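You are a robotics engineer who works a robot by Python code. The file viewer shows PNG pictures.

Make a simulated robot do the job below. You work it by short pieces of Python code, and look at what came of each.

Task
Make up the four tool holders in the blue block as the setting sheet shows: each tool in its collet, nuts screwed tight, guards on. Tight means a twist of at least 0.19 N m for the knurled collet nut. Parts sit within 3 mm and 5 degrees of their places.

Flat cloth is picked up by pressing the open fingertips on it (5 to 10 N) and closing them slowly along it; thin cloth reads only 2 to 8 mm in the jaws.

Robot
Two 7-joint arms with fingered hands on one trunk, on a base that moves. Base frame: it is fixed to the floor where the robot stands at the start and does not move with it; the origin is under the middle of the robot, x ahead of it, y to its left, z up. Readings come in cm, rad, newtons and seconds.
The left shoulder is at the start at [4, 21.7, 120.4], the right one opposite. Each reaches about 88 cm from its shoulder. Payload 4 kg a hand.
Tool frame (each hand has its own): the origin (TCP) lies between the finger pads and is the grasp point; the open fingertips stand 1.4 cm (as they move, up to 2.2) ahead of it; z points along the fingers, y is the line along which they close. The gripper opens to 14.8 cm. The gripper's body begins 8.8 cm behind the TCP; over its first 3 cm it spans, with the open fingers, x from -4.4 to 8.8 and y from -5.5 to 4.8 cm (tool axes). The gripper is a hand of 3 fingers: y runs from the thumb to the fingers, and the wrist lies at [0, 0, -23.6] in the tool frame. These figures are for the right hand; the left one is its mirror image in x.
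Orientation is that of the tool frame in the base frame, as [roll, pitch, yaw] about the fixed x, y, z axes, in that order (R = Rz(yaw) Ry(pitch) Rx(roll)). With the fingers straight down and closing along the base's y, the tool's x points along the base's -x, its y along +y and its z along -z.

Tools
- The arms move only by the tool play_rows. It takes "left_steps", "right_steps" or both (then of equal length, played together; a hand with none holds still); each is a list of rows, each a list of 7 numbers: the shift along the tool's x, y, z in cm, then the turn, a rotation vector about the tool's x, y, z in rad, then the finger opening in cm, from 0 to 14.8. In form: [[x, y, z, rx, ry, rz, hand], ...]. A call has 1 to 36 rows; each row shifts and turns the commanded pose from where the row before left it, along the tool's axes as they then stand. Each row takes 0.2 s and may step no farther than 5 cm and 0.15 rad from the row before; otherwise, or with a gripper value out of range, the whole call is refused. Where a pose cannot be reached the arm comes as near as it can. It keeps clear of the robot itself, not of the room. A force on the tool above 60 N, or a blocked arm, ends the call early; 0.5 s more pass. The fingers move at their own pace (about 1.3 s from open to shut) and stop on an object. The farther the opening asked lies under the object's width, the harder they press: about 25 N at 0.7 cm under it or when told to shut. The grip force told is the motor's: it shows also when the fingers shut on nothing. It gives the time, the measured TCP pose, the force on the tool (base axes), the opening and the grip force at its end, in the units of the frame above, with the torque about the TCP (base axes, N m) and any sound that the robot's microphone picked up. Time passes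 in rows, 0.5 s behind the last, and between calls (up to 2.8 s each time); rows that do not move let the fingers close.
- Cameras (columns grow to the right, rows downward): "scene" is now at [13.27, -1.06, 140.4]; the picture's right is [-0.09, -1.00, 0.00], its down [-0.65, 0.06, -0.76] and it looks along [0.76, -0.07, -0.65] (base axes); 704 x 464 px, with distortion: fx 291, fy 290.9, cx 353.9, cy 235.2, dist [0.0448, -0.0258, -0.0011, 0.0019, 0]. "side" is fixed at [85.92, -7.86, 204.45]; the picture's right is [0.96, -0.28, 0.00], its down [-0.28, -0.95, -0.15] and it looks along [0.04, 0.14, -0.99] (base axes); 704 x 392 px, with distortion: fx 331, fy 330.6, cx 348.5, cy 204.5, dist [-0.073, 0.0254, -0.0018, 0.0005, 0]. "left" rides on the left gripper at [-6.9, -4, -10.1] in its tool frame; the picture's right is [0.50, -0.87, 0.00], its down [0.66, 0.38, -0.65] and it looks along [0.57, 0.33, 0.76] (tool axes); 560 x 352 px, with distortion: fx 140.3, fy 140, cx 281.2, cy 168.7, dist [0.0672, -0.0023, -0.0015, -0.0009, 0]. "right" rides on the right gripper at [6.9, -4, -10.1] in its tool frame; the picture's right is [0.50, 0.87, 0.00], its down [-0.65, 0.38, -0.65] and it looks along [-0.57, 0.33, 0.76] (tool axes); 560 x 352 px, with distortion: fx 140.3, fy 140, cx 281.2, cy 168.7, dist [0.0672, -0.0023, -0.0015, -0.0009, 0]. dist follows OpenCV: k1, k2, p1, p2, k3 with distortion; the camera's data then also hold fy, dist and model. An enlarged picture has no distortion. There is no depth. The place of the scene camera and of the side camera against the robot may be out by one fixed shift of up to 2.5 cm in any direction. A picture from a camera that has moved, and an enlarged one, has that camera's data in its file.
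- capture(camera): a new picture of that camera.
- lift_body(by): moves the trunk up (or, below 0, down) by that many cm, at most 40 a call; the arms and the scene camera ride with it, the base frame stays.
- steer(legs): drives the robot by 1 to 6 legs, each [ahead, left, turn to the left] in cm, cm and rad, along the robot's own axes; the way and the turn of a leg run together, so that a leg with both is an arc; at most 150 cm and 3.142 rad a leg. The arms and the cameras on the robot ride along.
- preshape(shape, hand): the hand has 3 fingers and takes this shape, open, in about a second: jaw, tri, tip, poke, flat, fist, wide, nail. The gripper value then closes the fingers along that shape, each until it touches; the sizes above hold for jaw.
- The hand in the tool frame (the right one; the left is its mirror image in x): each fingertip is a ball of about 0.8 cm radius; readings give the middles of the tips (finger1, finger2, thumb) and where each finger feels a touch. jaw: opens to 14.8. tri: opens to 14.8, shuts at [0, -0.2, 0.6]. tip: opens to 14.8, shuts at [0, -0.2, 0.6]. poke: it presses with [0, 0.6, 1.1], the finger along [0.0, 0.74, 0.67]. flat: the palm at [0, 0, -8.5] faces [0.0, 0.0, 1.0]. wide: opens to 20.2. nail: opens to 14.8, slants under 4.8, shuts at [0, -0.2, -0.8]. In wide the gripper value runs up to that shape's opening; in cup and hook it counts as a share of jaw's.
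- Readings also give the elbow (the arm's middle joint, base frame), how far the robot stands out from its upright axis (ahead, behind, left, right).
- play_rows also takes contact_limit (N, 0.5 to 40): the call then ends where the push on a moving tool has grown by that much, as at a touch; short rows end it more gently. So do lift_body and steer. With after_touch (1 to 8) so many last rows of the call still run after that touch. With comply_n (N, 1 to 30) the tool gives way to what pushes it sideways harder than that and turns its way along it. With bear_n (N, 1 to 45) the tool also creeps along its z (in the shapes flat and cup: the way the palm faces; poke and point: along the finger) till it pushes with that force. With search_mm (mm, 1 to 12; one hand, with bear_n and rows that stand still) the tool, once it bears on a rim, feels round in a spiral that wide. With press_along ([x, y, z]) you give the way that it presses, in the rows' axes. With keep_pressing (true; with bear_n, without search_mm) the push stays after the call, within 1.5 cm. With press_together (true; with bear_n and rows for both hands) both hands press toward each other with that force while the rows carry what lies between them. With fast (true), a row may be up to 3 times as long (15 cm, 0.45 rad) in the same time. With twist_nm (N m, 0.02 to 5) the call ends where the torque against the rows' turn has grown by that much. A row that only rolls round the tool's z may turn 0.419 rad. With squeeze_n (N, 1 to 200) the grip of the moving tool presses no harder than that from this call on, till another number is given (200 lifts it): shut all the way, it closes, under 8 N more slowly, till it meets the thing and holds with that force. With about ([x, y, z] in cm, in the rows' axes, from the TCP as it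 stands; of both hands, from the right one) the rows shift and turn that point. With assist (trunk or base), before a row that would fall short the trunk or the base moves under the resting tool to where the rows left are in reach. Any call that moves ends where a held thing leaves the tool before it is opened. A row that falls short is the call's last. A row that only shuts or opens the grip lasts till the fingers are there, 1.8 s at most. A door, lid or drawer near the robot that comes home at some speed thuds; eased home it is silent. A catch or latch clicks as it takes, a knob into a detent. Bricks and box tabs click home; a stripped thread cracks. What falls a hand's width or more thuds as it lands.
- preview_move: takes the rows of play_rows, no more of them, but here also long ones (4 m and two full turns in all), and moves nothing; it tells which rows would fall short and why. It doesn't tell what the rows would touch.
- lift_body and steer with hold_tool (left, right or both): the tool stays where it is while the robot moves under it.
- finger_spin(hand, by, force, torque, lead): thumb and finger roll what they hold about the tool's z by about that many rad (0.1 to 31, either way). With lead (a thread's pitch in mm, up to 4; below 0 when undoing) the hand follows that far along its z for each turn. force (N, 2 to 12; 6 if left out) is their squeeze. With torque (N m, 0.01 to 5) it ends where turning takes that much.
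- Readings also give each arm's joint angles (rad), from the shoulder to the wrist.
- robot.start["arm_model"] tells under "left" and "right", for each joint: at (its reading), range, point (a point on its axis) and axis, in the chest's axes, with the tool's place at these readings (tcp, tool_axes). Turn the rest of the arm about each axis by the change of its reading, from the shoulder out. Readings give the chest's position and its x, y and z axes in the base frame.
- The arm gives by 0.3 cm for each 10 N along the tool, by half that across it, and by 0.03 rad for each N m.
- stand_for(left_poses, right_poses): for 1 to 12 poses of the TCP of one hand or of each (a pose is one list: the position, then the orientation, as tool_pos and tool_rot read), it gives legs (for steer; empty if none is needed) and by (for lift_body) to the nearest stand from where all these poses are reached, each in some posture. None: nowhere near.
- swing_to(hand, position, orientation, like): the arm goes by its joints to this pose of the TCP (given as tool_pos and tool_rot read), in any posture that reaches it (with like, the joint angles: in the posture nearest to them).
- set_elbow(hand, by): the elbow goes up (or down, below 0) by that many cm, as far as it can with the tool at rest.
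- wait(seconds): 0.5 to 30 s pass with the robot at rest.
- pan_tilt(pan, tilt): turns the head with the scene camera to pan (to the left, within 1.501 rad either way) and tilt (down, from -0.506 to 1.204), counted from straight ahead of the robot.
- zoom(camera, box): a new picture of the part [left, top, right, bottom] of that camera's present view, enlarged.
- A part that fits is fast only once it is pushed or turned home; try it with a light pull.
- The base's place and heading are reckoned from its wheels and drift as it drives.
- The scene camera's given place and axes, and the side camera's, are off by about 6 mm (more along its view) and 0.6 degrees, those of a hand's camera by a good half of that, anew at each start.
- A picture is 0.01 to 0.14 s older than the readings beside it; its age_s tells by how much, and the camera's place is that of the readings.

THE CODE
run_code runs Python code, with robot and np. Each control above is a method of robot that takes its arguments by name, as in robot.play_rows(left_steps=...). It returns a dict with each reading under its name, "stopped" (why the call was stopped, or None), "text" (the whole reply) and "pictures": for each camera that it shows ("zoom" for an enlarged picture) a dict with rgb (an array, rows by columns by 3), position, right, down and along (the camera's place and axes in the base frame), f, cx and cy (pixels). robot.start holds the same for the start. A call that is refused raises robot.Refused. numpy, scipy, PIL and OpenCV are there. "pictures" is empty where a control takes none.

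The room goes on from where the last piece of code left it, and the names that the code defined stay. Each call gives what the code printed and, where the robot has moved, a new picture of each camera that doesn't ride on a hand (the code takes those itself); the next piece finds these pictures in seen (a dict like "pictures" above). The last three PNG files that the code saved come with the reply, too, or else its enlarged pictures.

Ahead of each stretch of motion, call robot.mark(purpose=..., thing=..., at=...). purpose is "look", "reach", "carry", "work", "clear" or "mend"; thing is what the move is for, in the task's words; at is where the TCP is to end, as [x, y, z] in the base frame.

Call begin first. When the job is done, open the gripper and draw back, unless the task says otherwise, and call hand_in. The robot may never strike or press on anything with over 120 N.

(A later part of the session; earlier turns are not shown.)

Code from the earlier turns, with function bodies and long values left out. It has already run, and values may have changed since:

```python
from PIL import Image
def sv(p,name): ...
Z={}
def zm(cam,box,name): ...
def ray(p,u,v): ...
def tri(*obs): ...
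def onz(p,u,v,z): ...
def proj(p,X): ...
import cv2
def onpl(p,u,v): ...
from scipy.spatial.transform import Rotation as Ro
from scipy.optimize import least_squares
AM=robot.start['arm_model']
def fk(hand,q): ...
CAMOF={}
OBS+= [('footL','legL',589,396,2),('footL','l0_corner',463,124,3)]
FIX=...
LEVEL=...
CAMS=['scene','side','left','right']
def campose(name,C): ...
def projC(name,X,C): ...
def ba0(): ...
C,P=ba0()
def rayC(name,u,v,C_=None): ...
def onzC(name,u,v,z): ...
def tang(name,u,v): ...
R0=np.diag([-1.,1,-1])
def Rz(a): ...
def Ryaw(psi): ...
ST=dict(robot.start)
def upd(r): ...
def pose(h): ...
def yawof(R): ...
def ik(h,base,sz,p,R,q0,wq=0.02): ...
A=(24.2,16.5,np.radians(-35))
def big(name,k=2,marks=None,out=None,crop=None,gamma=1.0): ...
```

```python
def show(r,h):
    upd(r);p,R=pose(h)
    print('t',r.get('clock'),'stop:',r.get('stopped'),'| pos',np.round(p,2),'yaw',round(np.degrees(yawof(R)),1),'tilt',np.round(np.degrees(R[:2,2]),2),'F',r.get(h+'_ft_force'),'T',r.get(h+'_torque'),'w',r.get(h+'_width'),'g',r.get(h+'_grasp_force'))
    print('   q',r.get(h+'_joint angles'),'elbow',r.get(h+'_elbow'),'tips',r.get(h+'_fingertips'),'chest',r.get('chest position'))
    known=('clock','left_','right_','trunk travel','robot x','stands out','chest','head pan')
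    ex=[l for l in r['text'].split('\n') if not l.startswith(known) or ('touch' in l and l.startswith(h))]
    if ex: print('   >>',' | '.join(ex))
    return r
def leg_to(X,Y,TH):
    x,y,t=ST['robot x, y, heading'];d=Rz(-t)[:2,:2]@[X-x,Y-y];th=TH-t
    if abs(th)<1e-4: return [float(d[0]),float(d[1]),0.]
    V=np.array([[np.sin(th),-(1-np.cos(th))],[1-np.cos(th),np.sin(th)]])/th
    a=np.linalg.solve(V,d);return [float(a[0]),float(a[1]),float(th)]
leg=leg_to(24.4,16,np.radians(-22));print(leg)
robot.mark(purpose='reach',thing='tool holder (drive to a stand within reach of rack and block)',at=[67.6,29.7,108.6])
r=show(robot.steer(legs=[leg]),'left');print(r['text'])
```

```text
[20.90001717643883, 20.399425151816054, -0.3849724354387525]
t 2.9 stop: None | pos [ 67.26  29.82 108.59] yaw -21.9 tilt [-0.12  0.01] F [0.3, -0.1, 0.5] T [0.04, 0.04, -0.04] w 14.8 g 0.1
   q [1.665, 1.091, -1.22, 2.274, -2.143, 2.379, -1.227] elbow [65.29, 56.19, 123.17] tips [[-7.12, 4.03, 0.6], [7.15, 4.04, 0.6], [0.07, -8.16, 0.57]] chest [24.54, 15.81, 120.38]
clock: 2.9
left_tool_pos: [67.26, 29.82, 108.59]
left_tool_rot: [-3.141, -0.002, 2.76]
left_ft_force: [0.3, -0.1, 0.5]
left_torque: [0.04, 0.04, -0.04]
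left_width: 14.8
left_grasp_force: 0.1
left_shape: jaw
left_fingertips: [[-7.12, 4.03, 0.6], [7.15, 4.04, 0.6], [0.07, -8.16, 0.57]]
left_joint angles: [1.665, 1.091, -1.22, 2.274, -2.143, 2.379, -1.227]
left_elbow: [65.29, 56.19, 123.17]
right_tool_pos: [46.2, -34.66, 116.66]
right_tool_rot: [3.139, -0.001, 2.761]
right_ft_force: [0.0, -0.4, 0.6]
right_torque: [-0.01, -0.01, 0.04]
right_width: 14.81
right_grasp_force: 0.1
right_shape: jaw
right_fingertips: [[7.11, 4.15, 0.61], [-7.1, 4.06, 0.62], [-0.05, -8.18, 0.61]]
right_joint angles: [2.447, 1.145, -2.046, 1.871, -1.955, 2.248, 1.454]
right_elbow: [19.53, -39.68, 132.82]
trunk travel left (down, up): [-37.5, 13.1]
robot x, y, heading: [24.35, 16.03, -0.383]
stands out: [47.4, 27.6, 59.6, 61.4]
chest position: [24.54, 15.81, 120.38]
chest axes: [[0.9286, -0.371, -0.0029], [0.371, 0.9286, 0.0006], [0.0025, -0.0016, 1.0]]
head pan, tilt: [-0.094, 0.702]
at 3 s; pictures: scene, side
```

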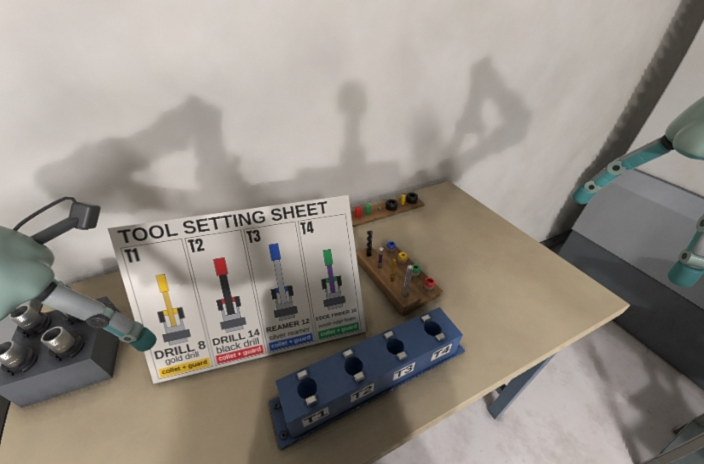

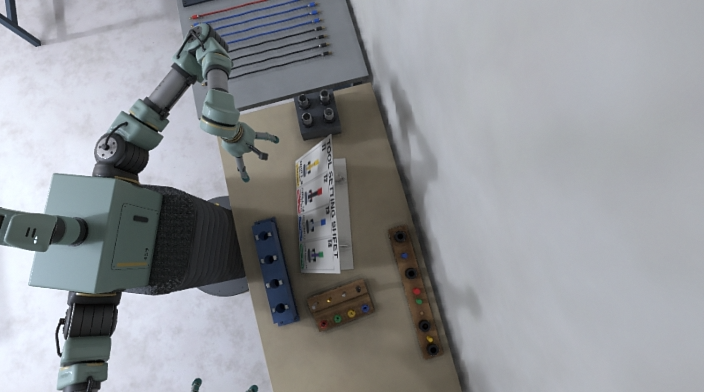

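```python
from scipy.ndimage import map_coordinates, gaussian_filter
STAND=1
TOOLAT={}
SIZE={'scene':(704,464),'side':(704,392),'left':(560,352),'right':(560,352)}
def zm(cam,box,name,save=False):
    r=robot.zoom(camera=cam,box=[int(round(b)) for b in box]); z=r['pictures']['zoom']; Z[name]=z;CAMOF[name]=(cam,STAND)
    if cam in('left','right'): TOOLAT[name]=pose(cam)+(ST[cam+'_fingertips'],)
    if save: sv(z,name+'.png')
    return z
def cap(cam,name=None):
    p=robot.capture(camera=cam)['pictures'][cam]
    if name: sv(p,name)
    return p
def pix(p,X):
    d=np.atleast_2d(X)-p['position'];x=d@p['right']/(d@p['along']);y=d@p['down']/(d@p['along'])
    k1,k2,p1,p2,k3=p.get('dist',np.zeros(5));r2=x*x+y*y;f=1+k1*r2+k2*r2*r2
    return np.stack([p['cx']+p['f']*(x*f+2*p1*x*y+p2*(r2+2*x*x)),p['cy']+p.get('fy',p['f'])*(y*f+p1*(r2+2*y*y)+2*p2*x*y)],-1)
def look(cam,name,Xs,pad=2.5,save=False,p=None):
    p=p or cap(cam);Xs=np.atleast_2d(np.array(Xs,float))
    if cam in('scene','side'): Xs=Xs-C['shift']
    Q=np.concatenate([Xs+pad*s*np.array(p[a]) for s in(-1,1) for a in('right','down')])
    uv=pix(p,Q);W,H=SIZE[cam];lo=np.maximum(uv.min(0),0);hi=np.minimum(uv.max(0),[W,H])
    if (hi-lo).min()<8: print(name,'out of view');return None
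    return zm(cam,[lo[0],lo[1],hi[0],hi[1]],name,save)
look('scene','c1_T12',[P['T1'],P['T2']],4,True)
look('scene','c1_T34',[P['T3'],P['T4']],4,True)
look('scene','c1_H',[P['H_nr'],P['H_fr'],P['H_nl']],3,True)
```

```text
at 3 s; pictures: c1_T12.png, c1_T34.png, c1_H.png
```

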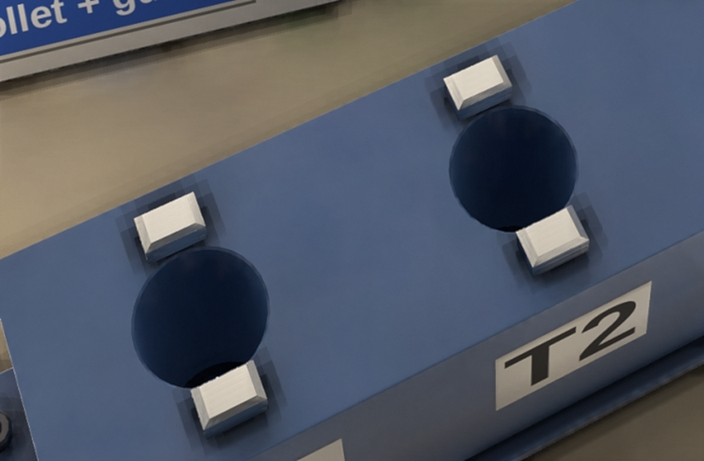

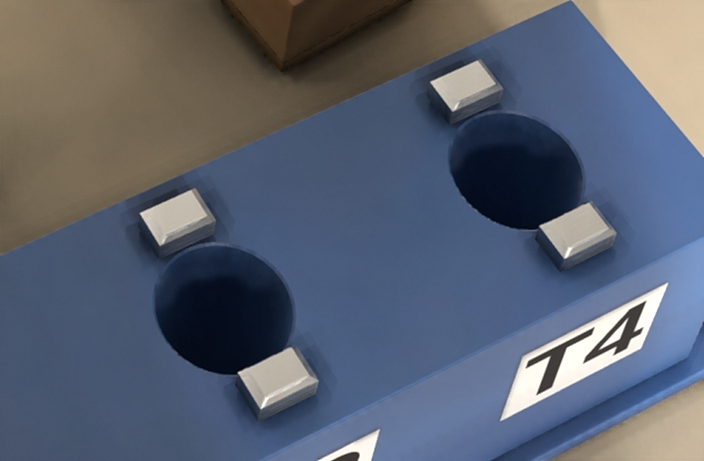

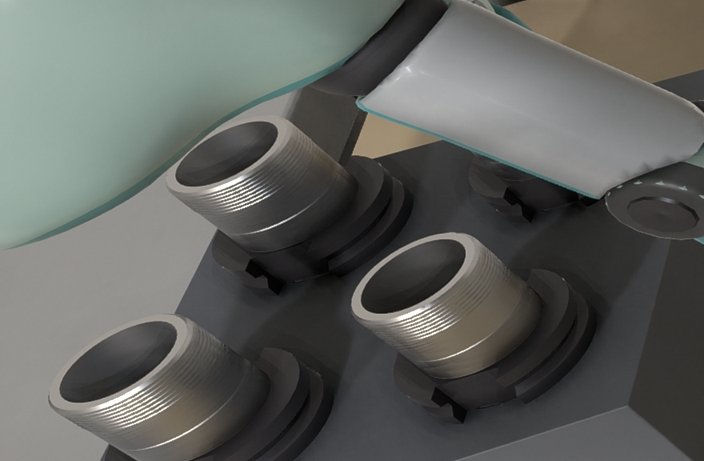

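```python
cap('left','a.png');cap('right','b.png')
look('right','r1_blk',[P['T1'],P['T4']],5,True)
```

```text
at 3 s; pictures: a.png, b.png, r1_blk.png
```

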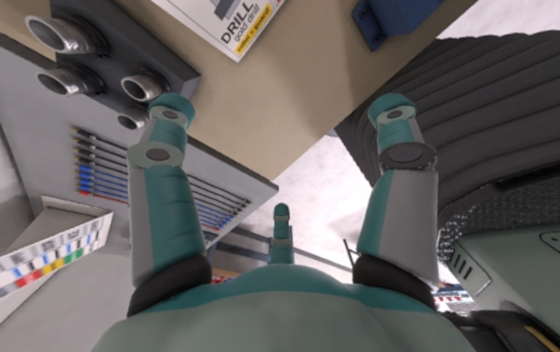

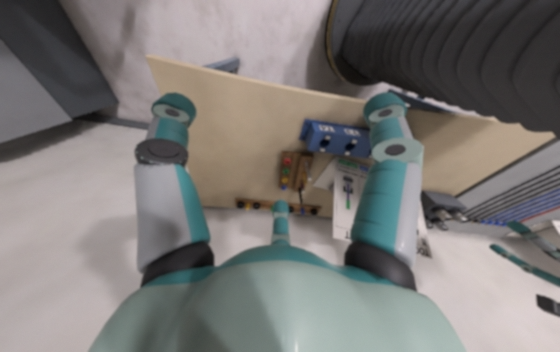

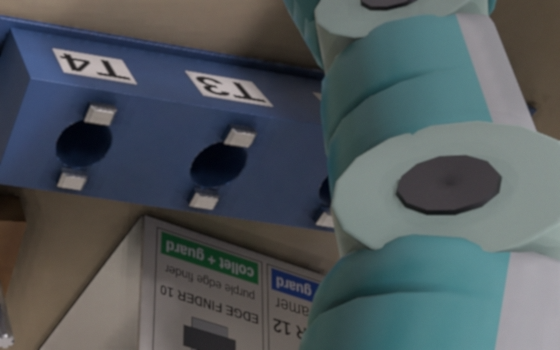

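```python
look('left','l1_Hnr',[P['H_nr']],3);look('left','l1_Hfr',[P['H_fr']],3);look('left','l1_Hfl',[P['H_fl']],3)
look('right','r1_tools',[P['cred'],P['cblue'],P['black_top']],3)
look('scene','c1_tools',[P['cred'],P['cblue'],P['black_top'],P['ream_top']],3)
look('scene','c1_nuts',[P['gred'],P['nutD']],3)
C['st']={0:np.zeros(3),1:np.zeros(3)}; C['sh']={0:np.zeros(3),1:np.zeros(3)}
ORG={0:np.zeros(2),1:np.array([24.35,16.03])}
def st_tf(st,C_):
    e=C_['st'][st];R=Rz(e[2]);o=np.array([*ORG[st],0.]);return R,o+np.array([e[0],e[1],0])-R@o
RC0={}
def campose(name,C_):
    p=Z[name];cam,st=CAMOF[name]
    Rc=np.array([p['right'],p['down'],p['along']],float).T
    U,_,Vt=np.linalg.svd(Rc);Rc=U@Vt
    e=C_[cam];o=np.array(p['position'],float)+Rc@e[:3];Rc=Rc@Ro.from_rotvec(e[3:]).as_matrix()
    if cam=='side': return o+C_['shift'],Rc
    if cam=='scene': o=o+C_['shift']+C_['sh'][st]
    R,t=st_tf(st,C_);return R@o+t,R@Rc
def W2R(X,st=None):
    R,t=st_tf(STAND if st is None else st,C);return R.T@(np.array(X,float)-t)
def R2W(X,st=None):
    R,t=st_tf(STAND if st is None else st,C);return R@np.array(X,float)+t
def circ(c,r,n=72,a0=0,a1=2*np.pi):
    a=np.linspace(a0,a1,n,endpoint=False);return np.array(c,float)+r*np.stack([np.cos(a),np.sin(a),0*a],1)
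def fitc(name,c,r,pol=0,guess=None,w=8,freer=True,n=90,chan=None,mask=None):
    # pol=+1: brighter outside
    im=np.asarray(Z[name]['rgb']).astype(float)
    im=np.log((im.mean(2) if chan is None else np.clip(im@np.array(chan),0,None))+12);im=gaussian_filter(im,1.0)
    c=np.array(c,float)
    if guess is not None: c=onzC(name,*guess,c[2])
    H,W=im.shape;r0=r
    for it,ww in enumerate([w,max(3,w*.5),3]):
        uv=projC(name,circ(c,r,n),C);t=np.roll(uv,-1,0)-np.roll(uv,1,0);nn=np.stack([t[:,1],-t[:,0]],1);nn/=np.linalg.norm(nn,axis=1)[:,None]
        if np.mean(np.sum(nn*(uv-uv.mean(0)),1))<0: nn=-nn
        s=np.arange(-ww,ww+.01,.25);q=uv[:,None]+nn[:,None]*s[None,:,None]
        v=map_coordinates(im,[q[...,1],q[...,0]],order=1,mode='nearest');g=np.gradient(v,axis=1)
        g=g*pol if pol else np.abs(g)
        i=g.argmax(1);gm=g.max(1);e=q[np.arange(n),i]
        ok=(i>0)&(i<len(s)-1)&(e[:,0]>2)&(e[:,0]<W-3)&(e[:,1]>2)&(e[:,1]<H-3)&(gm>.15*np.median(gm))
        if mask is not None: ok&=mask(np.degrees(np.linspace(0,2*np.pi,n,endpoint=False)))
        def f(x):
            u2=projC(name,circ([x[0],x[1],c[2]],x[2] if freer else r0,n),C);return np.append(np.sum((u2-e)*nn,1)[ok],(x[2]-r0)*(3 if freer else 100))
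        so=least_squares(f,[c[0],c[1],r],loss='cauchy',f_scale=.7 if it else 1.5);c[:2]=so.x[:2];r=so.x[2]
    res=np.abs(f(so.x)[:-1])
    return dict(c=c,r=r,uv=projC(name,c,C),inl=float((res<1).sum()/n),pts=projC(name,circ(c,r,40),C))
def sheet(items,out='a.png',cell=230,cols=5,gamma=.7):
    rows=(len(items)+cols-1)//cols;M=np.zeros((rows*cell,cols*cell,3),np.uint8)
    for i,(name,lab,ptsl) in enumerate(items):
        al=np.concatenate([np.atleast_2d(x) for x in ptsl]);cen=(al.max(0)+al.min(0))/2;half=max((al.max(0)-al.min(0)).max()*.7,15);k=cell/(2*half)
        im=(255*(np.asarray(Z[name]['rgb'])/255.)**gamma).astype(np.uint8)
        A=np.array([[k,0,cell/2-k*cen[0]],[0,k,cell/2-k*cen[1]]]);t=cv2.warpAffine(im,A,(cell,cell),flags=cv2.INTER_CUBIC)
        for j,x in enumerate(ptsl):
            for u,v in np.atleast_2d(x): cv2.circle(t,(int(round(A[0]@[u,v,1])),int(round(A[1]@[u,v,1]))),1,[(255,0,0),(0,255,0),(255,0,255),(0,255,255)][j%4],-1)
        cv2.putText(t,lab,(3,12),0,.4,(255,255,0),1)
        M[i//cols*cell:(i//cols+1)*cell,i%cols*cell:(i%cols+1)*cell]=t
    Image.fromarray(M[:,:min(cols,len(items))*cell]).save(out)
def setobs(k,p,uv,s):
    OBS[:]=[o for o in OBS if not(o[0]==k and o[1]==p)];OBS.append((k,p,float(uv[0]),float(uv[1]),s))
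def multi(L,out='a.png',add=True,cols=5):
    it=[]
    for k,p,r,pol,guess,*kw in L:
        f=fitc(p,P[k],r,pol,guess,**(kw[0] if kw else {}));print(k,p,'uv',np.round(f['uv'],1),'r',round(f['r'],3),'inl',round(f['inl'],2),'d',np.round(f['c']-P[k],2)[:2])
        it.append((p,k+' '+p,[f['pts'],f['uv']]))
        if add: setobs(k,p,f['uv'],1.0 if CAMOF[p][0] in('scene','side') else 1.5)
    sheet(it,out,cols=cols)
L=[('T1','c1_T12',1.6,1,(200,318)),('T2','c1_T12',1.6,1,(513,168)),('T3','c1_T34',1.6,1,(224,308)),('T4','c1_T34',1.6,1,(516,170)),
('T1','c_blk1',1.6,1,None),('T2','c_blk1',1.6,1,None),('T3','c_blk2',1.6,1,None),('T4','c_blk2',1.6,1,None),
('T1','s_blk1',1.6,1,None),('T2','s_blk1',1.6,1,None),('T3','s_blk2',1.6,1,None),('T4','s_blk2',1.6,1,None),
('T4','r1_blk',1.6,1,(84,144)),('T3','r1_blk',1.6,1,(219,164)),('T4','r0_blk',1.6,1,None),('T3','r0_blk',1.6,1,None),('T2','r0_blk',1.6,1,None),('T1','r0_blk',1.6,1,None)]
multi(L,'a.png')
L=[('H_nl','c1_H',1.25,1,(117,361)),('H_nr','c1_H',1.25,1,(412,277)),('H_fl','c1_H',1.25,1,(226,153)),
('H_nl','c_h1',1.25,1,None),('H_nr','c_h1',1.25,1,None),('H_fl','c_h2',1.25,1,None),('H_fr','c_h2',1.25,1,None)]+[(k,'s_h1',1.25,1,None,dict(w=5)) for k in['H_nl','H_nr','H_fl','H_fr']]
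multi(L,'b.png')
sheet([(p,p,[projC(p,circ(P[k],1.25,30),C)]) for k,p in [('H_nr','l1_Hnr'),('H_fr','l1_Hfr'),('H_fl','l1_Hfl')]],'c.png',cell=350)
```

```text
T1 c1_T12 uv [199.8 314.2] r 1.673 inl 0.59 d [-0.02 -0.18]
T2 c1_T12 uv [513.1 168.3] r 1.628 inl 0.69 d [-0.13 -0.15]
T3 c1_T34 uv [223.4 308.3] r 1.625 inl 0.83 d [-0.18 -0.17]
T4 c1_T34 uv [515.4 169.5] r 1.621 inl 0.82 d [-0.2  -0.16]
T1 c_blk1 uv [228.5 182.4] r 1.624 inl 0.83 d [-0.05 -0.01]
T2 c_blk1 uv [495.3 168.1] r 1.626 inl 0.8 d [-0.06  0.  ]
T3 c_blk2 uv [181.7 180.9] r 1.622 inl 0.76 d [-0.04  0.01]
T4 c_blk2 uv [429.1 167.6] r 1.616 inl 0.8 d [-0.03  0.02]
T1 s_blk1 uv [281.7 161.3] r 1.646 inl 0.86 d [-0.01 -0.02]
T2 s_blk1 uv [315.3 309.7] r 1.639 inl 0.86 d [-0.04 -0.  ]
T3 s_blk2 uv [321.3  97.5] r 1.645 inl 0.86 d [-0.04 -0.  ]
T4 s_blk2 uv [356.1 249.4] r 1.633 inl 0.84 d [-0.    0.02]
T4 r1_blk uv [ 83.3 143.5] r 1.577 inl 0.81 d [-0.11 -0.09]
T3 r1_blk uv [218.  164.3] r 1.572 inl 0.83 d [-0.07 -0.1 ]
T4 r0_blk uv [170.1 177.7] r 1.56 inl 0.79 d [0.1  0.06]
T3 r0_blk uv [259.8 219.8] r 1.556 inl 0.84 d [0.08 0.05]
T2 r0_blk uv [340.7 258.1] r 1.531 inl 0.79 d [0.09 0.07]
T1 r0_blk uv [413.6 292.9] r 1.509 inl 0.87 d [0.15 0.03]
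H_nl c1_H uv [118.6 360.7] r 1.297 inl 1.0 d [ 0.16 -0.23]
H_nr c1_H uv [413.4 275.2] r 1.291 inl 1.0 d [ 0.1  -0.26]
H_fl c1_H uv [226.8 152.9] r 1.292 inl 1.0 d [ 0.13 -0.27]
H_nl c_h1 uv [106.8 121.8] r 1.294 inl 1.0 d [0.   0.02]
H_nr c_h1 uv [451.6 116.7] r 1.291 inl 1.0 d [-0.03  0.  ]
H_fl c_h2 uv [127.4 100.3] r 1.294 inl 1.0 d [-0.05  0.  ]
H_fr c_h2 uv [447.3  96. ] r 1.293 inl 1.0 d [-0.01 -0.  ]
H_nl s_h1 uv [212.6  99.6] r 1.292 inl 1.0 d [-0.01 -0.02]
H_nr s_h1 uv [250.7 278.5] r 1.294 inl 1.0 d [-0.04 -0.05]
H_fl s_h1 uv [422.8  56. ] r 1.294 inl 1.0 d [-0.05 -0.04]
H_fr s_h1 uv [462.8 234. ] r 1.293 inl 1.0 d [-0.02 -0.05]
at 3 s; pictures: a.png, b.png, c.png
```

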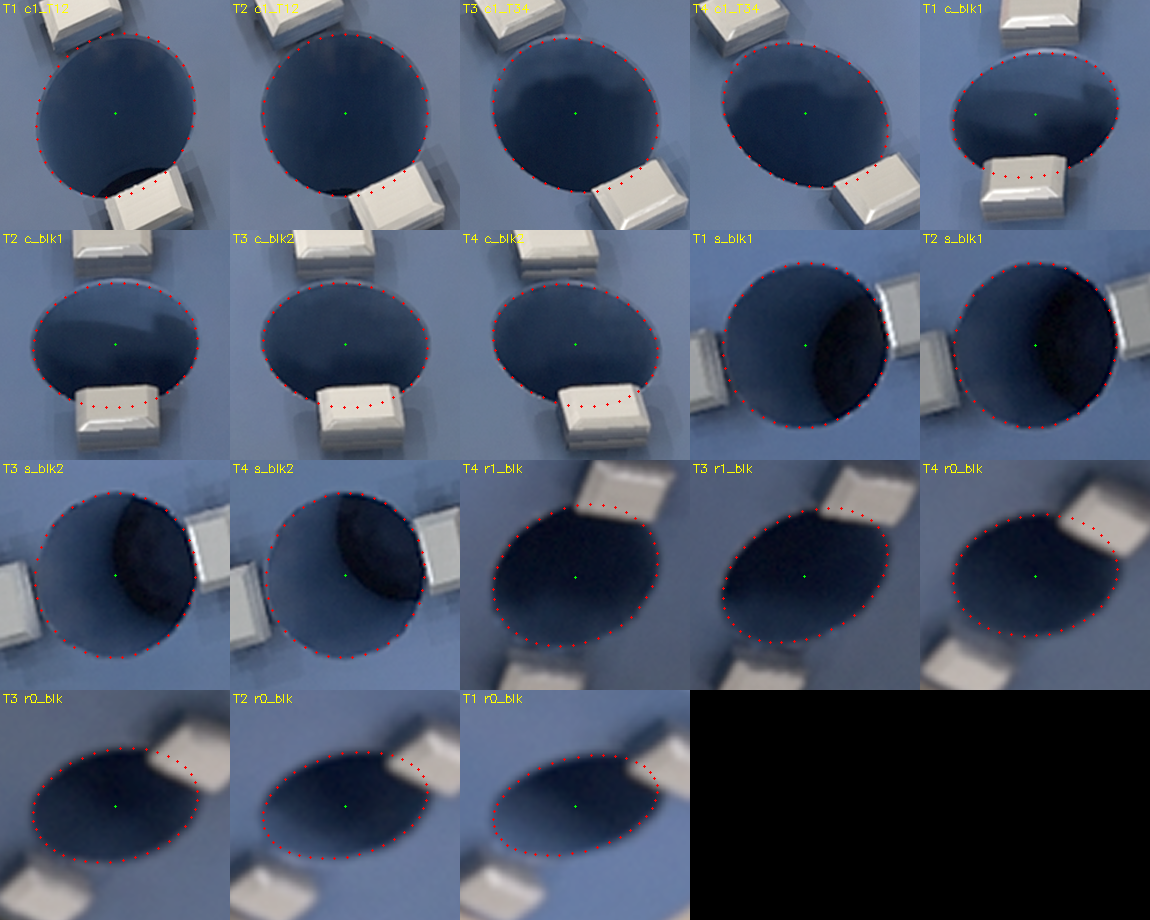

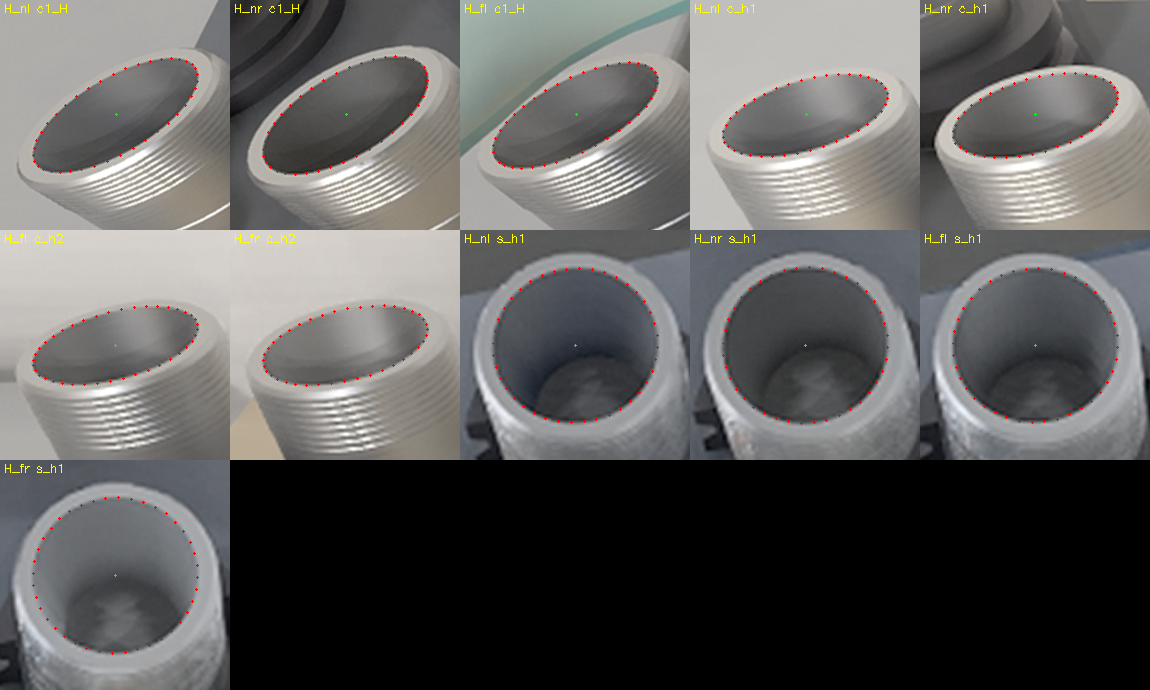

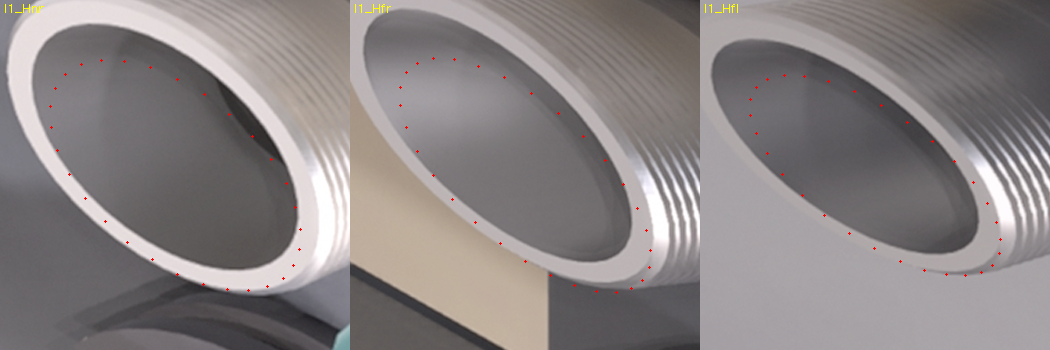

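```python
multi([(k,p,1.295,1,None,dict(w=22)) for k,p in [('H_nr','l1_Hnr'),('H_fr','l1_Hfr'),('H_fl','l1_Hfl')]],'a.png')
OBS[:]=[o for o in OBS if o[1] not in('s_hold','c_hold') or not o[0].startswith('H_')]
setobs('T1','c1_T12',fitc('c1_T12',P['T1'],1.625,1,(200,318),w=4,freer=False)['uv'],1.5)
EXTRA=[]
def ba(verbose=True):
    global C
    names=sorted({o[0] for o in OBS});sts=[s for s in sorted(ORG) if s>0];pics=sorted({o[1] for o in OBS})
    ni={n:i for i,n in enumerate(names)};pi={n:i for i,n in enumerate(pics)}
    oi=np.array([ni[o[0]] for o in OBS]);op=np.array([pi[o[1]] for o in OBS]);uv=np.array([o[2:4] for o in OBS],float);sg=np.array([o[4] for o in OBS],float)
    K=np.array([[Z[p]['f'],Z[p]['cx'],Z[p]['cy']] for p in pics]);o0=np.array([Z[p]['position'] for p in pics],float)
    Rr=[]
    for p in pics:
        U,_,Vt=np.linalg.svd(np.array([Z[p]['right'],Z[p]['down'],Z[p]['along']],float).T);Rr.append(U@Vt)
    Rr=np.array(Rr);ci=np.array([CAMS.index(CAMOF[p][0]) for p in pics]);si=np.array([0 if CAMOF[p][0]=='side' else CAMOF[p][1] for p in pics]);n0=27+6*len(sts)
    def un(x):
        C_={c:x[6*i:6*i+6] for i,c in enumerate(CAMS)};C_['shift']=x[24:27];C_['st']={0:np.zeros(3)};C_['sh']={0:np.zeros(3)}
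        for j,s in enumerate(sts): C_['st'][s]=x[27+6*j:30+6*j];C_['sh'][s]=x[30+6*j:33+6*j]
        return C_,x[n0:].reshape(-1,3)
    def res(x):
        C_,X=un(x);E=x[:24].reshape(4,6);dR=Ro.from_rotvec(E[:,3:]).as_matrix()
        o=o0+np.einsum('nij,nj->ni',Rr,E[ci,:3]);Rc=Rr@dR[ci]
        sh=np.array([C_['sh'][s] for s in sorted(ORG)]);o=o+(ci<2)[:,None]*C_['shift']+(ci==0)[:,None]*sh[si]
        T=[st_tf(s,C_) for s in sorted(ORG)];TR=np.array([t[0] for t in T])[si];Tt=np.array([t[1] for t in T])[si]
        o=np.einsum('nij,nj->ni',TR,o)+Tt;Rc=TR@Rc
        d=np.einsum('ni,nij->nj',X[oi]-o[op],Rc[op]);k=K[op]
        e=(k[:,1:]+k[:,:1]*d[:,:2]/d[:,2:]-uv)/sg[:,None];e=e.ravel();r=[np.sign(e)*np.sqrt(2*9*(np.sqrt(1+e*e/9)-1))]
        for n,(Xf,s) in FIX.items():
            if n in ni: r.append((X[ni[n]]-Xf)/s)
        r.append([X[ni['footL'],2]/.3])
        for g in LEVEL:
            zz=X[[ni[n] for n in g if n in ni],2]
            if len(zz): r.append((zz-zz.mean())/.04)
        for c in CAMS:
            kk=1 if c in('scene','side') else .55
            r+=[C_[c][:3]/(np.array([.4,.4,.7])*kk),C_[c][3:]/(.008*kk)]
        r.append(C_['shift']/1.5)
        for s in sts: r+=[C_['st'][s]/[1,1,.02],C_['sh'][s]/SHS.get(s,.1)]
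        for fn in EXTRA: r.append(np.atleast_1d(fn(lambda n:X[ni[n]],C_)))
        r.append(((X-Xi)/20).ravel())
        return np.concatenate(r)
    Xi=np.array([P[n] for n in names])
    x0=np.concatenate([C[c] for c in CAMS]+[C['shift']]+[np.concatenate([C['st'][s],C['sh'][s]]) for s in sts]+[Xi.ravel()])
    s=least_squares(res,x0,x_scale='jac',max_nfev=30);C,X=un(s.x);r=s.fun
    cov=np.linalg.pinv(s.jac.T@s.jac);sd=np.sqrt(np.diag(cov))
    for n in names: P[n]=X[ni[n]].copy()
    for i,o in enumerate(OBS):
        if np.abs(r[2*i:2*i+2]).max()>2.2: print('outlier',o[:2],np.round(r[2*i:2*i+2],1))
    if verbose:
        print('cost',round(s.cost,1),'n',len(OBS))
        for i,c in enumerate(CAMS): print(c,np.round(C[c][:3],2),np.round(C[c][3:],4),'sd',np.round(sd[6*i:6*i+3],2))
        print('shift',np.round(C['shift'],2),{k:(np.round(C['st'][k],4).tolist(),np.round(C['sh'][k],2).tolist()) for k in sts})
SHS={1:.4}
ba()
for k in ['T1','T2','T3','T4','H_nr','H_nl','H_fr','H_fl']: print(k,np.round(W2R(P[k]),2))
```

```text
H_nr l1_Hnr uv [273.  149.5] r 1.31 inl 1.0 d [ 0.13 -0.28]
H_fr l1_Hfr uv [259.3 140.4] r 1.313 inl 1.0 d [ 0.24 -0.34]
H_fl l1_Hfl uv [269.6 155.5] r 1.449 inl 0.31 d [ 0.16 -0.13]
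cost 25.1 n 128
scene [ 0.03 -0.04  1.04] [-0.0003  0.0003 -0.0018] sd [0.31 0.34 0.44]
side [-0.2  -0.   -0.21] [ 0.0065 -0.0033 -0.0033] sd [0.35 0.32 0.45]
left [-0.15  0.09  0.39] [-0.0014 -0.0054  0.0021] sd [0.16 0.16 0.22]
right [ 0.03  0.17 -0.17] [-0.0002  0.0008  0.0011] sd [0.18 0.17 0.2 ]
shift [ 1.45 -0.2  -1.65] {1: ([-0.0145, 0.0214, 0.0046], [0.03, 0.04, -0.03])}
T1 [60.18  7.04 87.32]
T2 [59.97 -1.48 87.32]
T3 [59.75 -9.99 87.32]
T4 [ 59.54 -18.5   87.32]
H_nr [86.33 43.16 92.38]
H_nl [86.81 50.37 92.38]
H_fr [94.33 42.59 92.37]
H_fl [94.79 49.82 92.38]
at 3 s; pictures: a.png
```

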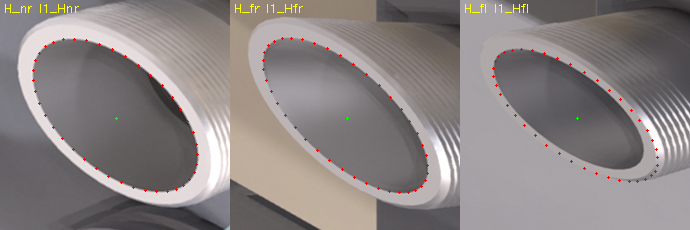

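```python
multi([('H_fl','l1_Hfl',1.3,1,None,dict(w=10))],'a.png');ba(False)
OPEN={'left':14.8,'right':14.8}
def polyline(pts,blend):
    pts=[np.array(p,float) for p in pts];out=[pts[0]]
    for i in range(1,len(pts)-1):
        a,b,c=pts[i-1:i+2];la=np.linalg.norm(b-a);lc=np.linalg.norm(c-b);bl=blend[i-1] if hasattr(blend,'__len__') else blend
        ra=min(bl,la*(.5 if i>1 else .999));rc=min(bl,lc*(.5 if i<len(pts)-2 else .999))
        s=b+(a-b)*ra/max(la,1e-9);e=b+(c-b)*rc/max(lc,1e-9)
        for t in np.linspace(0,1,16): out.append((1-t)**2*s+2*t*(1-t)*b+t*t*e)
    out.append(pts[-1]);out=np.array(out);L=np.concatenate([[0],np.cumsum(np.linalg.norm(np.diff(out,axis=0),axis=1))]);return out,L
def trap(t,a=.25,b=None):
    b=a if b is None else b
    t=np.clip(t,0,1);v=1/(1-a/2-b/2)
    return np.where(t<a,v*t*t/(2*a),np.where(t>1-b,1-v*(1-t)**2/(2*b),v*(t-a/2)))
def plan(h,wps,yaw=None,w=None,v=4.0,blend=4,rot=(0,1),opn=(0,1),nmin=3,R1=None,start=None,acc=(.25,.25)):
    p0,Ra=pose(h) if start is None else start
    y0=yawof(Ra);dy=0 if yaw is None else np.radians(yaw)-y0
    if yaw is not None and abs(dy)>np.pi and not LONG: dy=(dy+np.pi)%(2*np.pi)-np.pi
    Rb=Ryaw(y0+dy) if R1 is None else R1
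    tilt=Ro.from_matrix((Rz(dy)@Ra).T@Rb).as_rotvec()
    pl,L=polyline([p0]+list(wps),blend);w0=OPEN[h];w1=w0 if w is None else w
    for N in range(nmin,200):
        t=np.arange(N+1)/N;s=trap(t,*acc)*L[-1];pp=np.stack([np.interp(s,L,pl[:,i]) for i in range(3)],1)
        u=trap((t-rot[0])/(rot[1]-rot[0]),.2);Rs=[Rz(dy*k)@Ra@Ro.from_rotvec(tilt*k).as_matrix() for k in u]
        ww=w0+(w1-w0)*np.clip((t-opn[0])/(opn[1]-opn[0]),0,1)
        rows=[list(Rs[i].T@(pp[i+1]-pp[i]))+list(Ro.from_matrix(Rs[i].T@Rs[i+1]).as_rotvec())+[ww[i+1]] for i in range(N)]
        A=np.array(rows)
        if np.linalg.norm(A[:,:3],axis=1).max()<=v and np.linalg.norm(A[:,3:6],axis=1).max()<=.148: break
    return [[float(x) for x in r] for r in rows]
LONG=False
def play(h,rows,**kw):
    assert len(rows)<=36,len(rows)
    r=robot.play_rows(**{h+'_steps':rows},**kw);OPEN[h]=rows[-1][6];return show(r,h)
def prev(h,rows):
    t=robot.preview_move(**{h+'_steps':rows})['text'];print('preview(%d rows):'%len(rows),t);return t
H=W2R(P['H_nr'])
rows=plan('left',[[H[0]-5,H[1]-2,102],[H[0],H[1],96.5]],yaw=118,w=5.6,opn=(0,.6),blend=8)
prev('left',rows)
robot.mark(purpose='reach',thing='tool holder for T4',at=[H[0],H[1],91.5])
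play('left',rows)
cap('left','a.png')
```

```text
H_fl l1_Hfl uv [260.3 146.8] r 1.293 inl 1.0 d [ 0.11 -0.05]
preview(21 rows): every row is in reach
left fingertips at the last pose, as now bent (base frame): [[79.4, 47.6, 96.0], [86.1, 35.1, 96.0], [93.6, 47.1, 96.0]]
t 8.1 stop: None | pos [86.46 43.28 96.48] yaw 118.1 tilt [0.26 0.2 ] F [-0.1, -0.2, -1.5] T [0.01, -0.04, -0.01] w 5.51 g 0.1
   q [1.197, 1.166, -1.037, 1.548, -2.492, 2.18, 0.435] elbow [63.09, 58.98, 115.79] tips [[-3.14, 1.87, 0.58], [3.11, 1.83, 0.62], [-0.07, -3.53, 0.55]] chest [24.71, 15.86, 120.35]
   >> left joints allow a turn about the tool's z of: [3.665, -2.793]
at 8 s; pictures: scene, side, a.png
```

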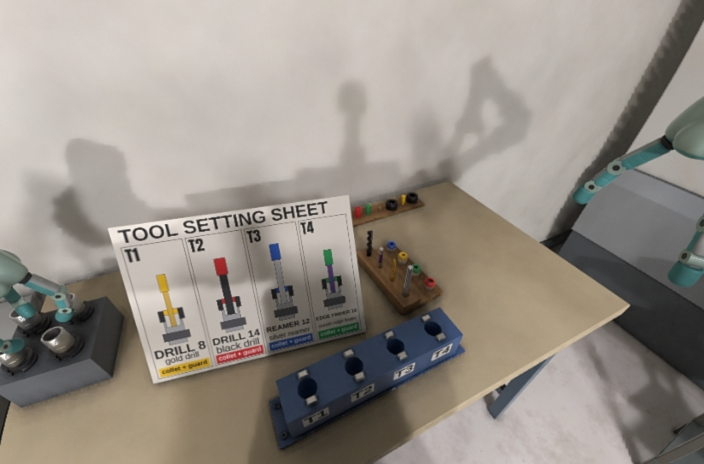

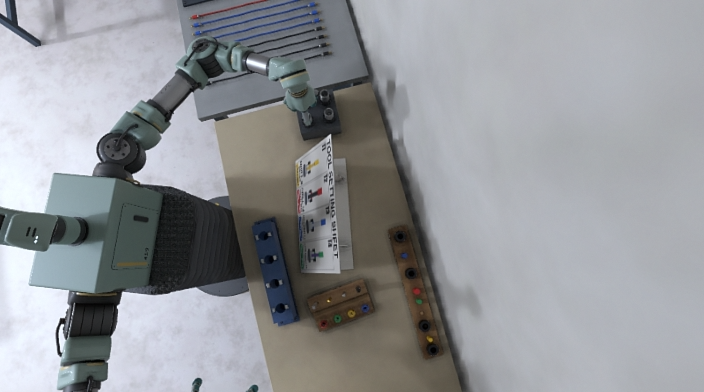

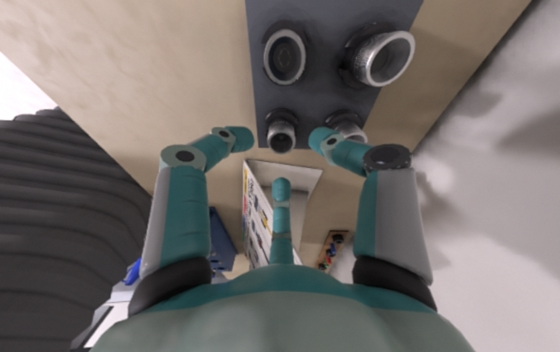

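```python
for k in ['H_nr','H_nl','H_fl']: look('left','l2_'+k,[W2R(P[k])],2.6)
multi([(k,'l2_'+k,1.3,1,None,dict(w=16)) for k in ['H_nr','H_nl','H_fl']],'a.png');ba()
for k in ['T1','T2','T3','T4','H_nr','H_nl','H_fr','H_fl']: print(k,np.round(W2R(P[k]),2))
zm('left',[130,105,430,300],'l2_f',True)
look('scene','c2_hand',[pose('left')[0]+[0,0,2]],9,True)
```

```text
H_nr l2_H_nr uv [283.9 166.3] r 1.295 inl 0.31 d [-0.13  0.08]
H_nl l2_H_nl uv [287.  151.8] r 1.295 inl 0.36 d [-0.07  0.12]
H_fl l2_H_fl uv [296.  173.9] r 1.379 inl 0.24 d [ 0.02 -0.1 ]
outlier ('H_fl', 'l2_H_fl') [-1.  -2.6]
cost 33.0 n 131
scene [-0.03 -0.04  1.02] [-0.0001  0.0016  0.0002] sd [0.3  0.33 0.43]
side [-0.21  0.06 -0.26] [ 0.0065 -0.0027 -0.0013] sd [0.34 0.32 0.43]
left [-0.13 -0.06  0.17] [-0.0025  0.0013 -0.0081] sd [0.08 0.13 0.15]
right [ 0.15  0.11 -0.35] [0.0004 0.0007 0.0026] sd [0.18 0.16 0.19]
shift [ 1.31 -0.13 -1.62] {1: ([-0.0084, -0.0735, 0.0046], [0.02, 0.09, -0.03])}
T1 [60.07  7.19 87.35]
T2 [59.84 -1.32 87.35]
T3 [59.6  -9.84 87.35]
T4 [ 59.37 -18.35  87.34]
H_nr [86.29 43.26 92.43]
H_nl [86.82 50.49 92.43]
H_fr [94.29 42.68 92.45]
H_fl [94.75 49.84 92.51]
at 8 s; pictures: a.png, l2_f.png, c2_hand.png
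```

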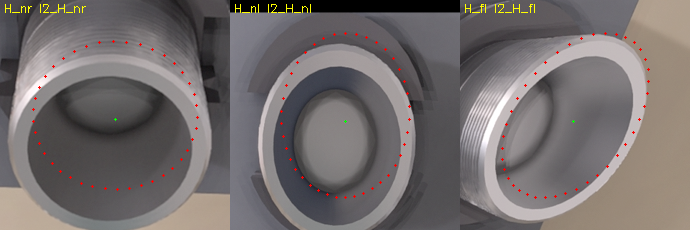

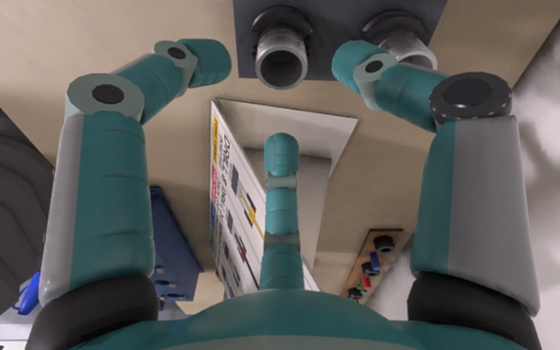

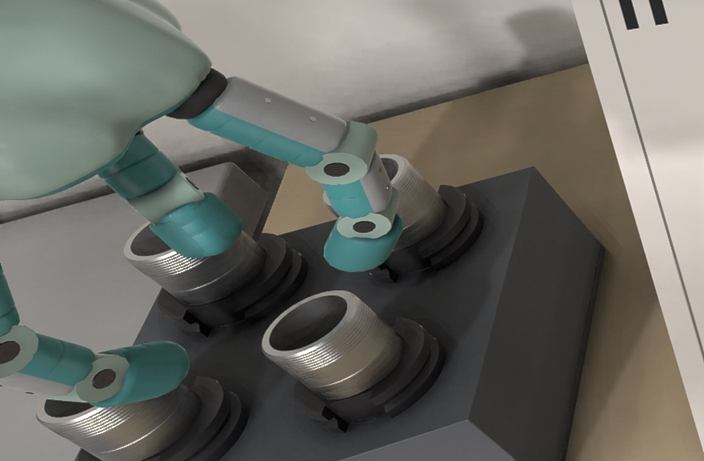

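```python
def coarse(name,c,r,pol,rng=60,chan=None,n=60):
    im=np.asarray(Z[name]['rgb']).astype(float)
    im=np.log((im.mean(2) if chan is None else np.clip(im@np.array(chan),0,None))+12);im=gaussian_filter(im,2.0);gy,gx=np.gradient(im)
    uv=projC(name,circ(c,r,n),C);t=np.roll(uv,-1,0)-np.roll(uv,1,0);nn=np.stack([t[:,1],-t[:,0]],1);nn/=np.linalg.norm(nn,axis=1)[:,None]
    if np.mean(np.sum(nn*(uv-uv.mean(0)),1))<0: nn=-nn
    s=np.arange(-rng,rng+1,1.5);D=np.stack(np.meshgrid(s,s),-1).reshape(-1,2);q=uv[None]+D[:,None]
    g=map_coordinates(gx,[q[...,1],q[...,0]],order=1)*nn[:,0]+map_coordinates(gy,[q[...,1],q[...,0]],order=1)*nn[:,1]
    g=g*pol if pol else np.abs(g);sc=(np.sign(g)*np.sqrt(np.abs(g))).mean(1)
    return projC(name,c,C)+D[sc.argmax()]
def multi(L,out='a.png',add=True,cols=5,cell=230):
    it=[];R={}
    for k,p,r,pol,guess,*kw in L:
        kw=dict(kw[0]) if kw else {};rng=kw.pop('rng',45)
        if guess is None and rng: guess=coarse(p,P[k],r,pol,rng,kw.get('chan'))
        kw.setdefault('w',6)
        f=fitc(p,P[k],r,pol,guess,**kw);print(k,p,'uv',np.round(f['uv'],1),'r',round(f['r'],3),'inl',round(f['inl'],2),'d',np.round(f['c']-P[k],2)[:2])
        it.append((p,k+' '+p,[f['pts'],f['uv']]));R[k]=f
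        if add: setobs(k,p,f['uv'],1.0 if CAMOF[p][0] in('scene','side') else max(1.5,Z[p]['f']*.0015))
    sheet(it,out,cols=cols,cell=cell);return R
multi([(k,'l2_'+k,1.295,1,None) for k in ['H_nr','H_nl','H_fl']],'a.png');ba()
for k in ['T1','T2','T3','T4','H_nr','H_nl','H_fr','H_fl']: print(k,np.round(W2R(P[k]),2))
def toolray(name,u,v,h):
    o,d=rayC(name,u,v);p,R=TOOLAT[name][:2] if name in TOOLAT else pose(h);Rs,ts=st_tf(CAMOF[name][1],C);o=Rs.T@(o-ts);d=Rs.T@d
    return R.T@(o-p),R.T@d
def onfinger(name,u,v,ang,off=1.0,h='left'):
    o,d=toolray(name,u,v,h);e=np.array([np.cos(ang),np.sin(ang),0]);n=np.array([-e[1],e[0],0]);sg=np.sign(n@o)
    X=o+d*(sg*off-n@o)/(n@d);return round(X@e,2),round(X[2],2)
for off in(.8,1.1):
  print(off,'scene f2',[onfinger('c2_hand',u,v,np.radians(30),off) for u,v in[(337,169),(364,226)]])
  print(off,'hand f1',[onfinger('l2_f',u,v,np.radians(150),off) for u,v in[(107,94),(176,53)]],'thumb',[onfinger('l2_f',u,v,np.radians(-90),off) for u,v in[(469,95),(374,67)]])
```

```text
H_nr l2_H_nr uv [277.8 202.4] r 1.317 inl 1.0 d [-0.12 -0.56]
H_nl l2_H_nl uv [275.4 194.1] r 1.314 inl 1.0 d [-0.17 -0.47]
H_fl l2_H_fl uv [281.5 195.8] r 1.303 inl 1.0 d [-0.05 -0.33]
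cost 22.0 n 131
scene [-0.03 -0.17  1.14] [ 0.0002  0.002  -0.0001] sd [0.3  0.33 0.43]
side [-0.3   0.11 -0.03] [ 0.0062 -0.0029 -0.0011] sd [0.34 0.32 0.43]
left [-0.03 -0.06  0.21] [ 0.0002 -0.0023 -0.0028] sd [0.08 0.13 0.15]
right [ 0.13  0.17 -0.23] [-0.0007  0.0006  0.0025] sd [0.18 0.16 0.19]
shift [ 1.33 -0.23 -1.69] {1: ([-0.0603, -0.0059, 0.0045], [-0.01, 0.04, -0.02])}
T1 [60.13  6.96 87.54]
T2 [59.9  -1.52 87.54]
T3 [ 59.66 -10.    87.55]
T4 [ 59.44 -18.47  87.54]
H_nr [86.23 42.85 92.61]
H_nl [86.74 50.04 92.6 ]
H_fr [94.19 42.3  92.6 ]
H_fl [94.72 49.48 92.6 ]
0.8 scene f2 [(np.float64(5.76), np.float64(-4.2)), (np.float64(4.96), np.float64(-0.97))]
0.8 hand f1 [(np.float64(6.03), np.float64(-4.51)), (np.float64(5.18), np.float64(-1.34))] thumb [(np.float64(6.0), np.float64(-4.48)), (np.float64(4.24), np.float64(-1.5))]
1.1 scene f2 [(np.float64(5.96), np.float64(-4.45)), (np.float64(5.15), np.float64(-1.24))]
1.1 hand f1 [(np.float64(5.93), np.float64(-4.8)), (np.float64(5.12), np.float64(-1.79))] thumb [(np.float64(5.89), np.float64(-4.77)), (np.float64(4.22), np.float64(-1.93))]
at 8 s; pictures: a.png
```

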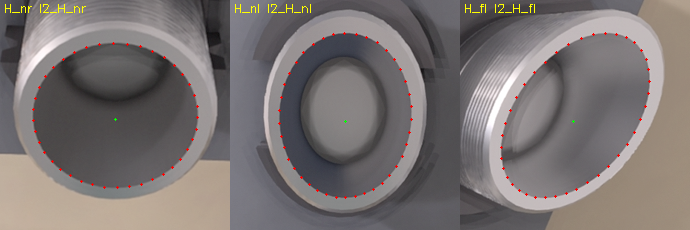

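```python
def still(h,n=1,w=None): return [[0,0,0,0,0,0,OPEN[h] if w is None else w] for _ in range(n)]
H=W2R(P['H_nr'])
rows=plan('left',[[H[0],H[1],H[2]-1.2]],yaw=118,v=2,nmin=5)+still('left',1,0)
play('left',rows,squeeze_n=20)
print(ST['text'])
look('left','l3_H',[H],2.8,True)
```

```text
t 11.2 stop: None | pos [86.11 42.87 91.58] yaw 118.2 tilt [-0.05 -0.09] F [0.5, 0.1, 0.7] T [-0.05, -0.04, 0.03] w 2.72 g 13.3
   q [1.035, 1.145, -0.956, 1.548, -2.482, 2.066, 0.499] elbow [62.63, 58.58, 112.85] tips [[-1.59, 0.86, 0.6], [1.78, 1.16, 0.65], [0.04, -2.42, 0.58]] chest [24.82, 15.95, 120.35]
   >> left_touch: [[-1.07, 0.64, 0.53], [1.41, 0.72, 0.62], [0.15, -1.88, 0.58]] | left joints allow a turn about the tool's z of: [3.665, -2.793]
clock: 11.2
left_tool_pos: [86.11, 42.87, 91.58]
left_tool_rot: [3.14, -0.001, -1.079]
left_ft_force: [0.5, 0.1, 0.7]
left_torque: [-0.05, -0.04, 0.03]
left_width: 2.72
left_grasp_force: 13.3
left_shape: jaw
left_fingertips: [[-1.59, 0.86, 0.6], [1.78, 1.16, 0.65], [0.04, -2.42, 0.58]]
left_touch: [[-1.07, 0.64, 0.53], [1.41, 0.72, 0.62], [0.15, -1.88, 0.58]]
left_joint angles: [1.035, 1.145, -0.956, 1.548, -2.482, 2.066, 0.499]
left_elbow: [62.63, 58.58, 112.85]
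right_tool_pos: [46.22, -34.58, 116.46]
right_tool_rot: [3.141, -0.001, 2.761]
right_ft_force: [-0.6, -0.4, -1.0]
right_torque: [0.0, 0.02, 0.0]
right_width: 14.81
right_grasp_force: 0.2
right_shape: jaw
right_fingertips: [[7.11, 4.15, 0.61], [-7.1, 4.06, 0.62], [-0.05, -8.18, 0.61]]
right_joint angles: [2.449, 1.143, -2.046, 1.868, -1.955, 2.251, 1.45]
right_elbow: [19.53, -39.68, 132.82]
left joints allow a turn about the tool's z of: [3.665, -2.793]
trunk travel left (down, up): [-37.5, 13.1]
robot x, y, heading: [24.34, 16.03, -0.383]
stands out: [52.8, 27.6, 61.0, 61.2]
chest position: [24.82, 15.95, 120.35]
chest axes: [[0.9287, -0.3709, -0.0037], [0.3709, 0.9287, -0.0003], [0.0035, -0.0011, 1.0]]
head pan, tilt: [-0.094, 0.702]
at 11 s; pictures: scene, side, l3_H.png
```

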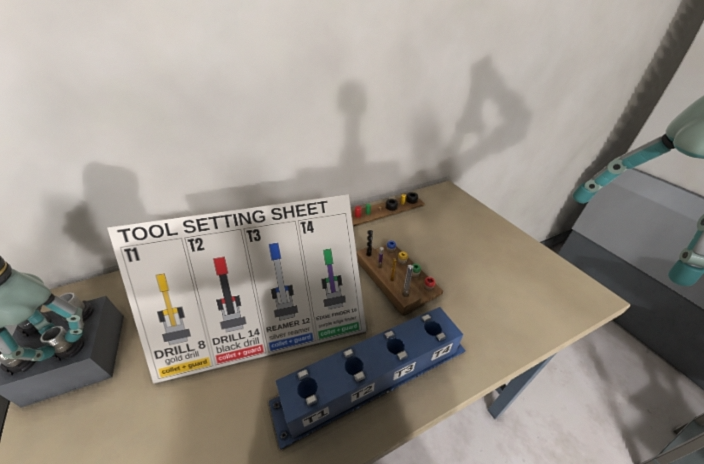

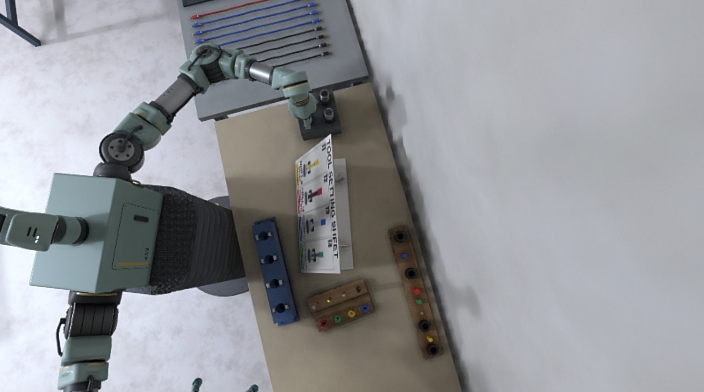

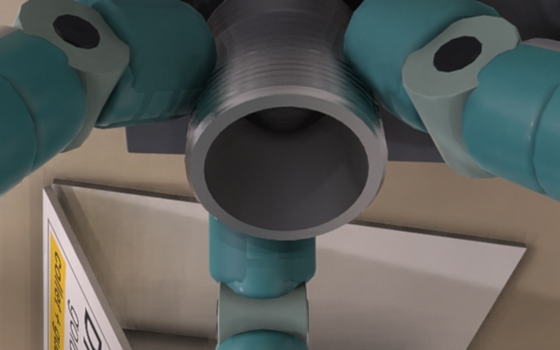

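```python
def circum(pts):
    p=np.array(pts,float)[:,:2];A=2*(p[1:]-p[0]);b=(p[1:]**2).sum(1)-(p[0]**2).sum();c=np.linalg.solve(A,b);return np.round(c,2),round(float(np.linalg.norm(p[0]-c)),2)
def T2W(name,xt):
    p,R=TOOLAT[name][:2];return R2W(p+R@np.array(xt,float),CAMOF[name][1])
def W2T(name,X):
    p,R=TOOLAT[name][:2];return R.T@(W2R(X,CAMOF[name][1])-p)
def fit3(name,c,r,pol=1,rng=45,guess=None,**kw):
    # circle of known radius: 3-D centre from one picture
    if guess is None: guess=coarse(name,c,r,pol,rng,kw.get('chan'))
    f=fitc(name,c,r,pol,guess,w=kw.pop('w',8),**kw);o,_=campose(name,C)
    c2=o+(f['c']-o)*r/f['r'];f=fitc(name,c2,r,pol,None,w=3,**kw);f['c3']=o+(f['c']-o)*r/f['r'];return f
f=fit3('l3_H',P['H_nr'],1.3);print(f['r'],f['inl'],'world',W2R(f['c3']),'tool',W2T('l3_H',f['c3']))
print(circum(ST['left_fingertips']),circum(ST['left_touch']))
sheet([('l3_H','',[f['pts']])],'a.png',cell=300)
p,R=pose('left')
robot.mark(purpose='carry',thing='tool holder to T4',at=[59.4,-18.5,91.6])
rows=plan('left',[p+[0,0,9.5]],v=2.2)
play('left',rows)
look('left','l4_H',[pose('left')[0]+[0,0,-2]],5,True)
look('scene','c4_H',[pose('left')[0]+[0,0,-5]],7,True)
```

```text
1.3000305324589752 1.0 world [86.26792482 42.81433031 92.40687452] tool [ 0.12447256 -0.11160386 -0.82692926]
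(array([ 0.21, -0.29]), 2.14) (array([ 0.2, -0.3]), 1.58)
t 12.9 stop: None | pos [ 86.13  42.86 101.08] yaw 118.2 tilt [-0.05 -0.09] F [0.3, 0.3, -4.9] T [0.01, -0.02, -0.04] w 2.74 g 20.0
   q [1.332, 1.164, -1.087, 1.546, -2.519, 2.309, 0.37] elbow [63.38, 58.5, 118.35] tips [[-1.53, 0.88, 0.49], [1.81, 0.97, 0.57], [0.04, -2.42, 0.58]] chest [24.77, 15.89, 120.48]
   >> left_touch: [[-1.13, 0.58, 0.42], [1.39, 0.72, 0.62], [0.15, -1.89, 0.58]] | left joints allow a turn about the tool's z of: [3.491, -2.793]
at 13 s; pictures: scene, side, a.png, l4_H.png, c4_H.png
```

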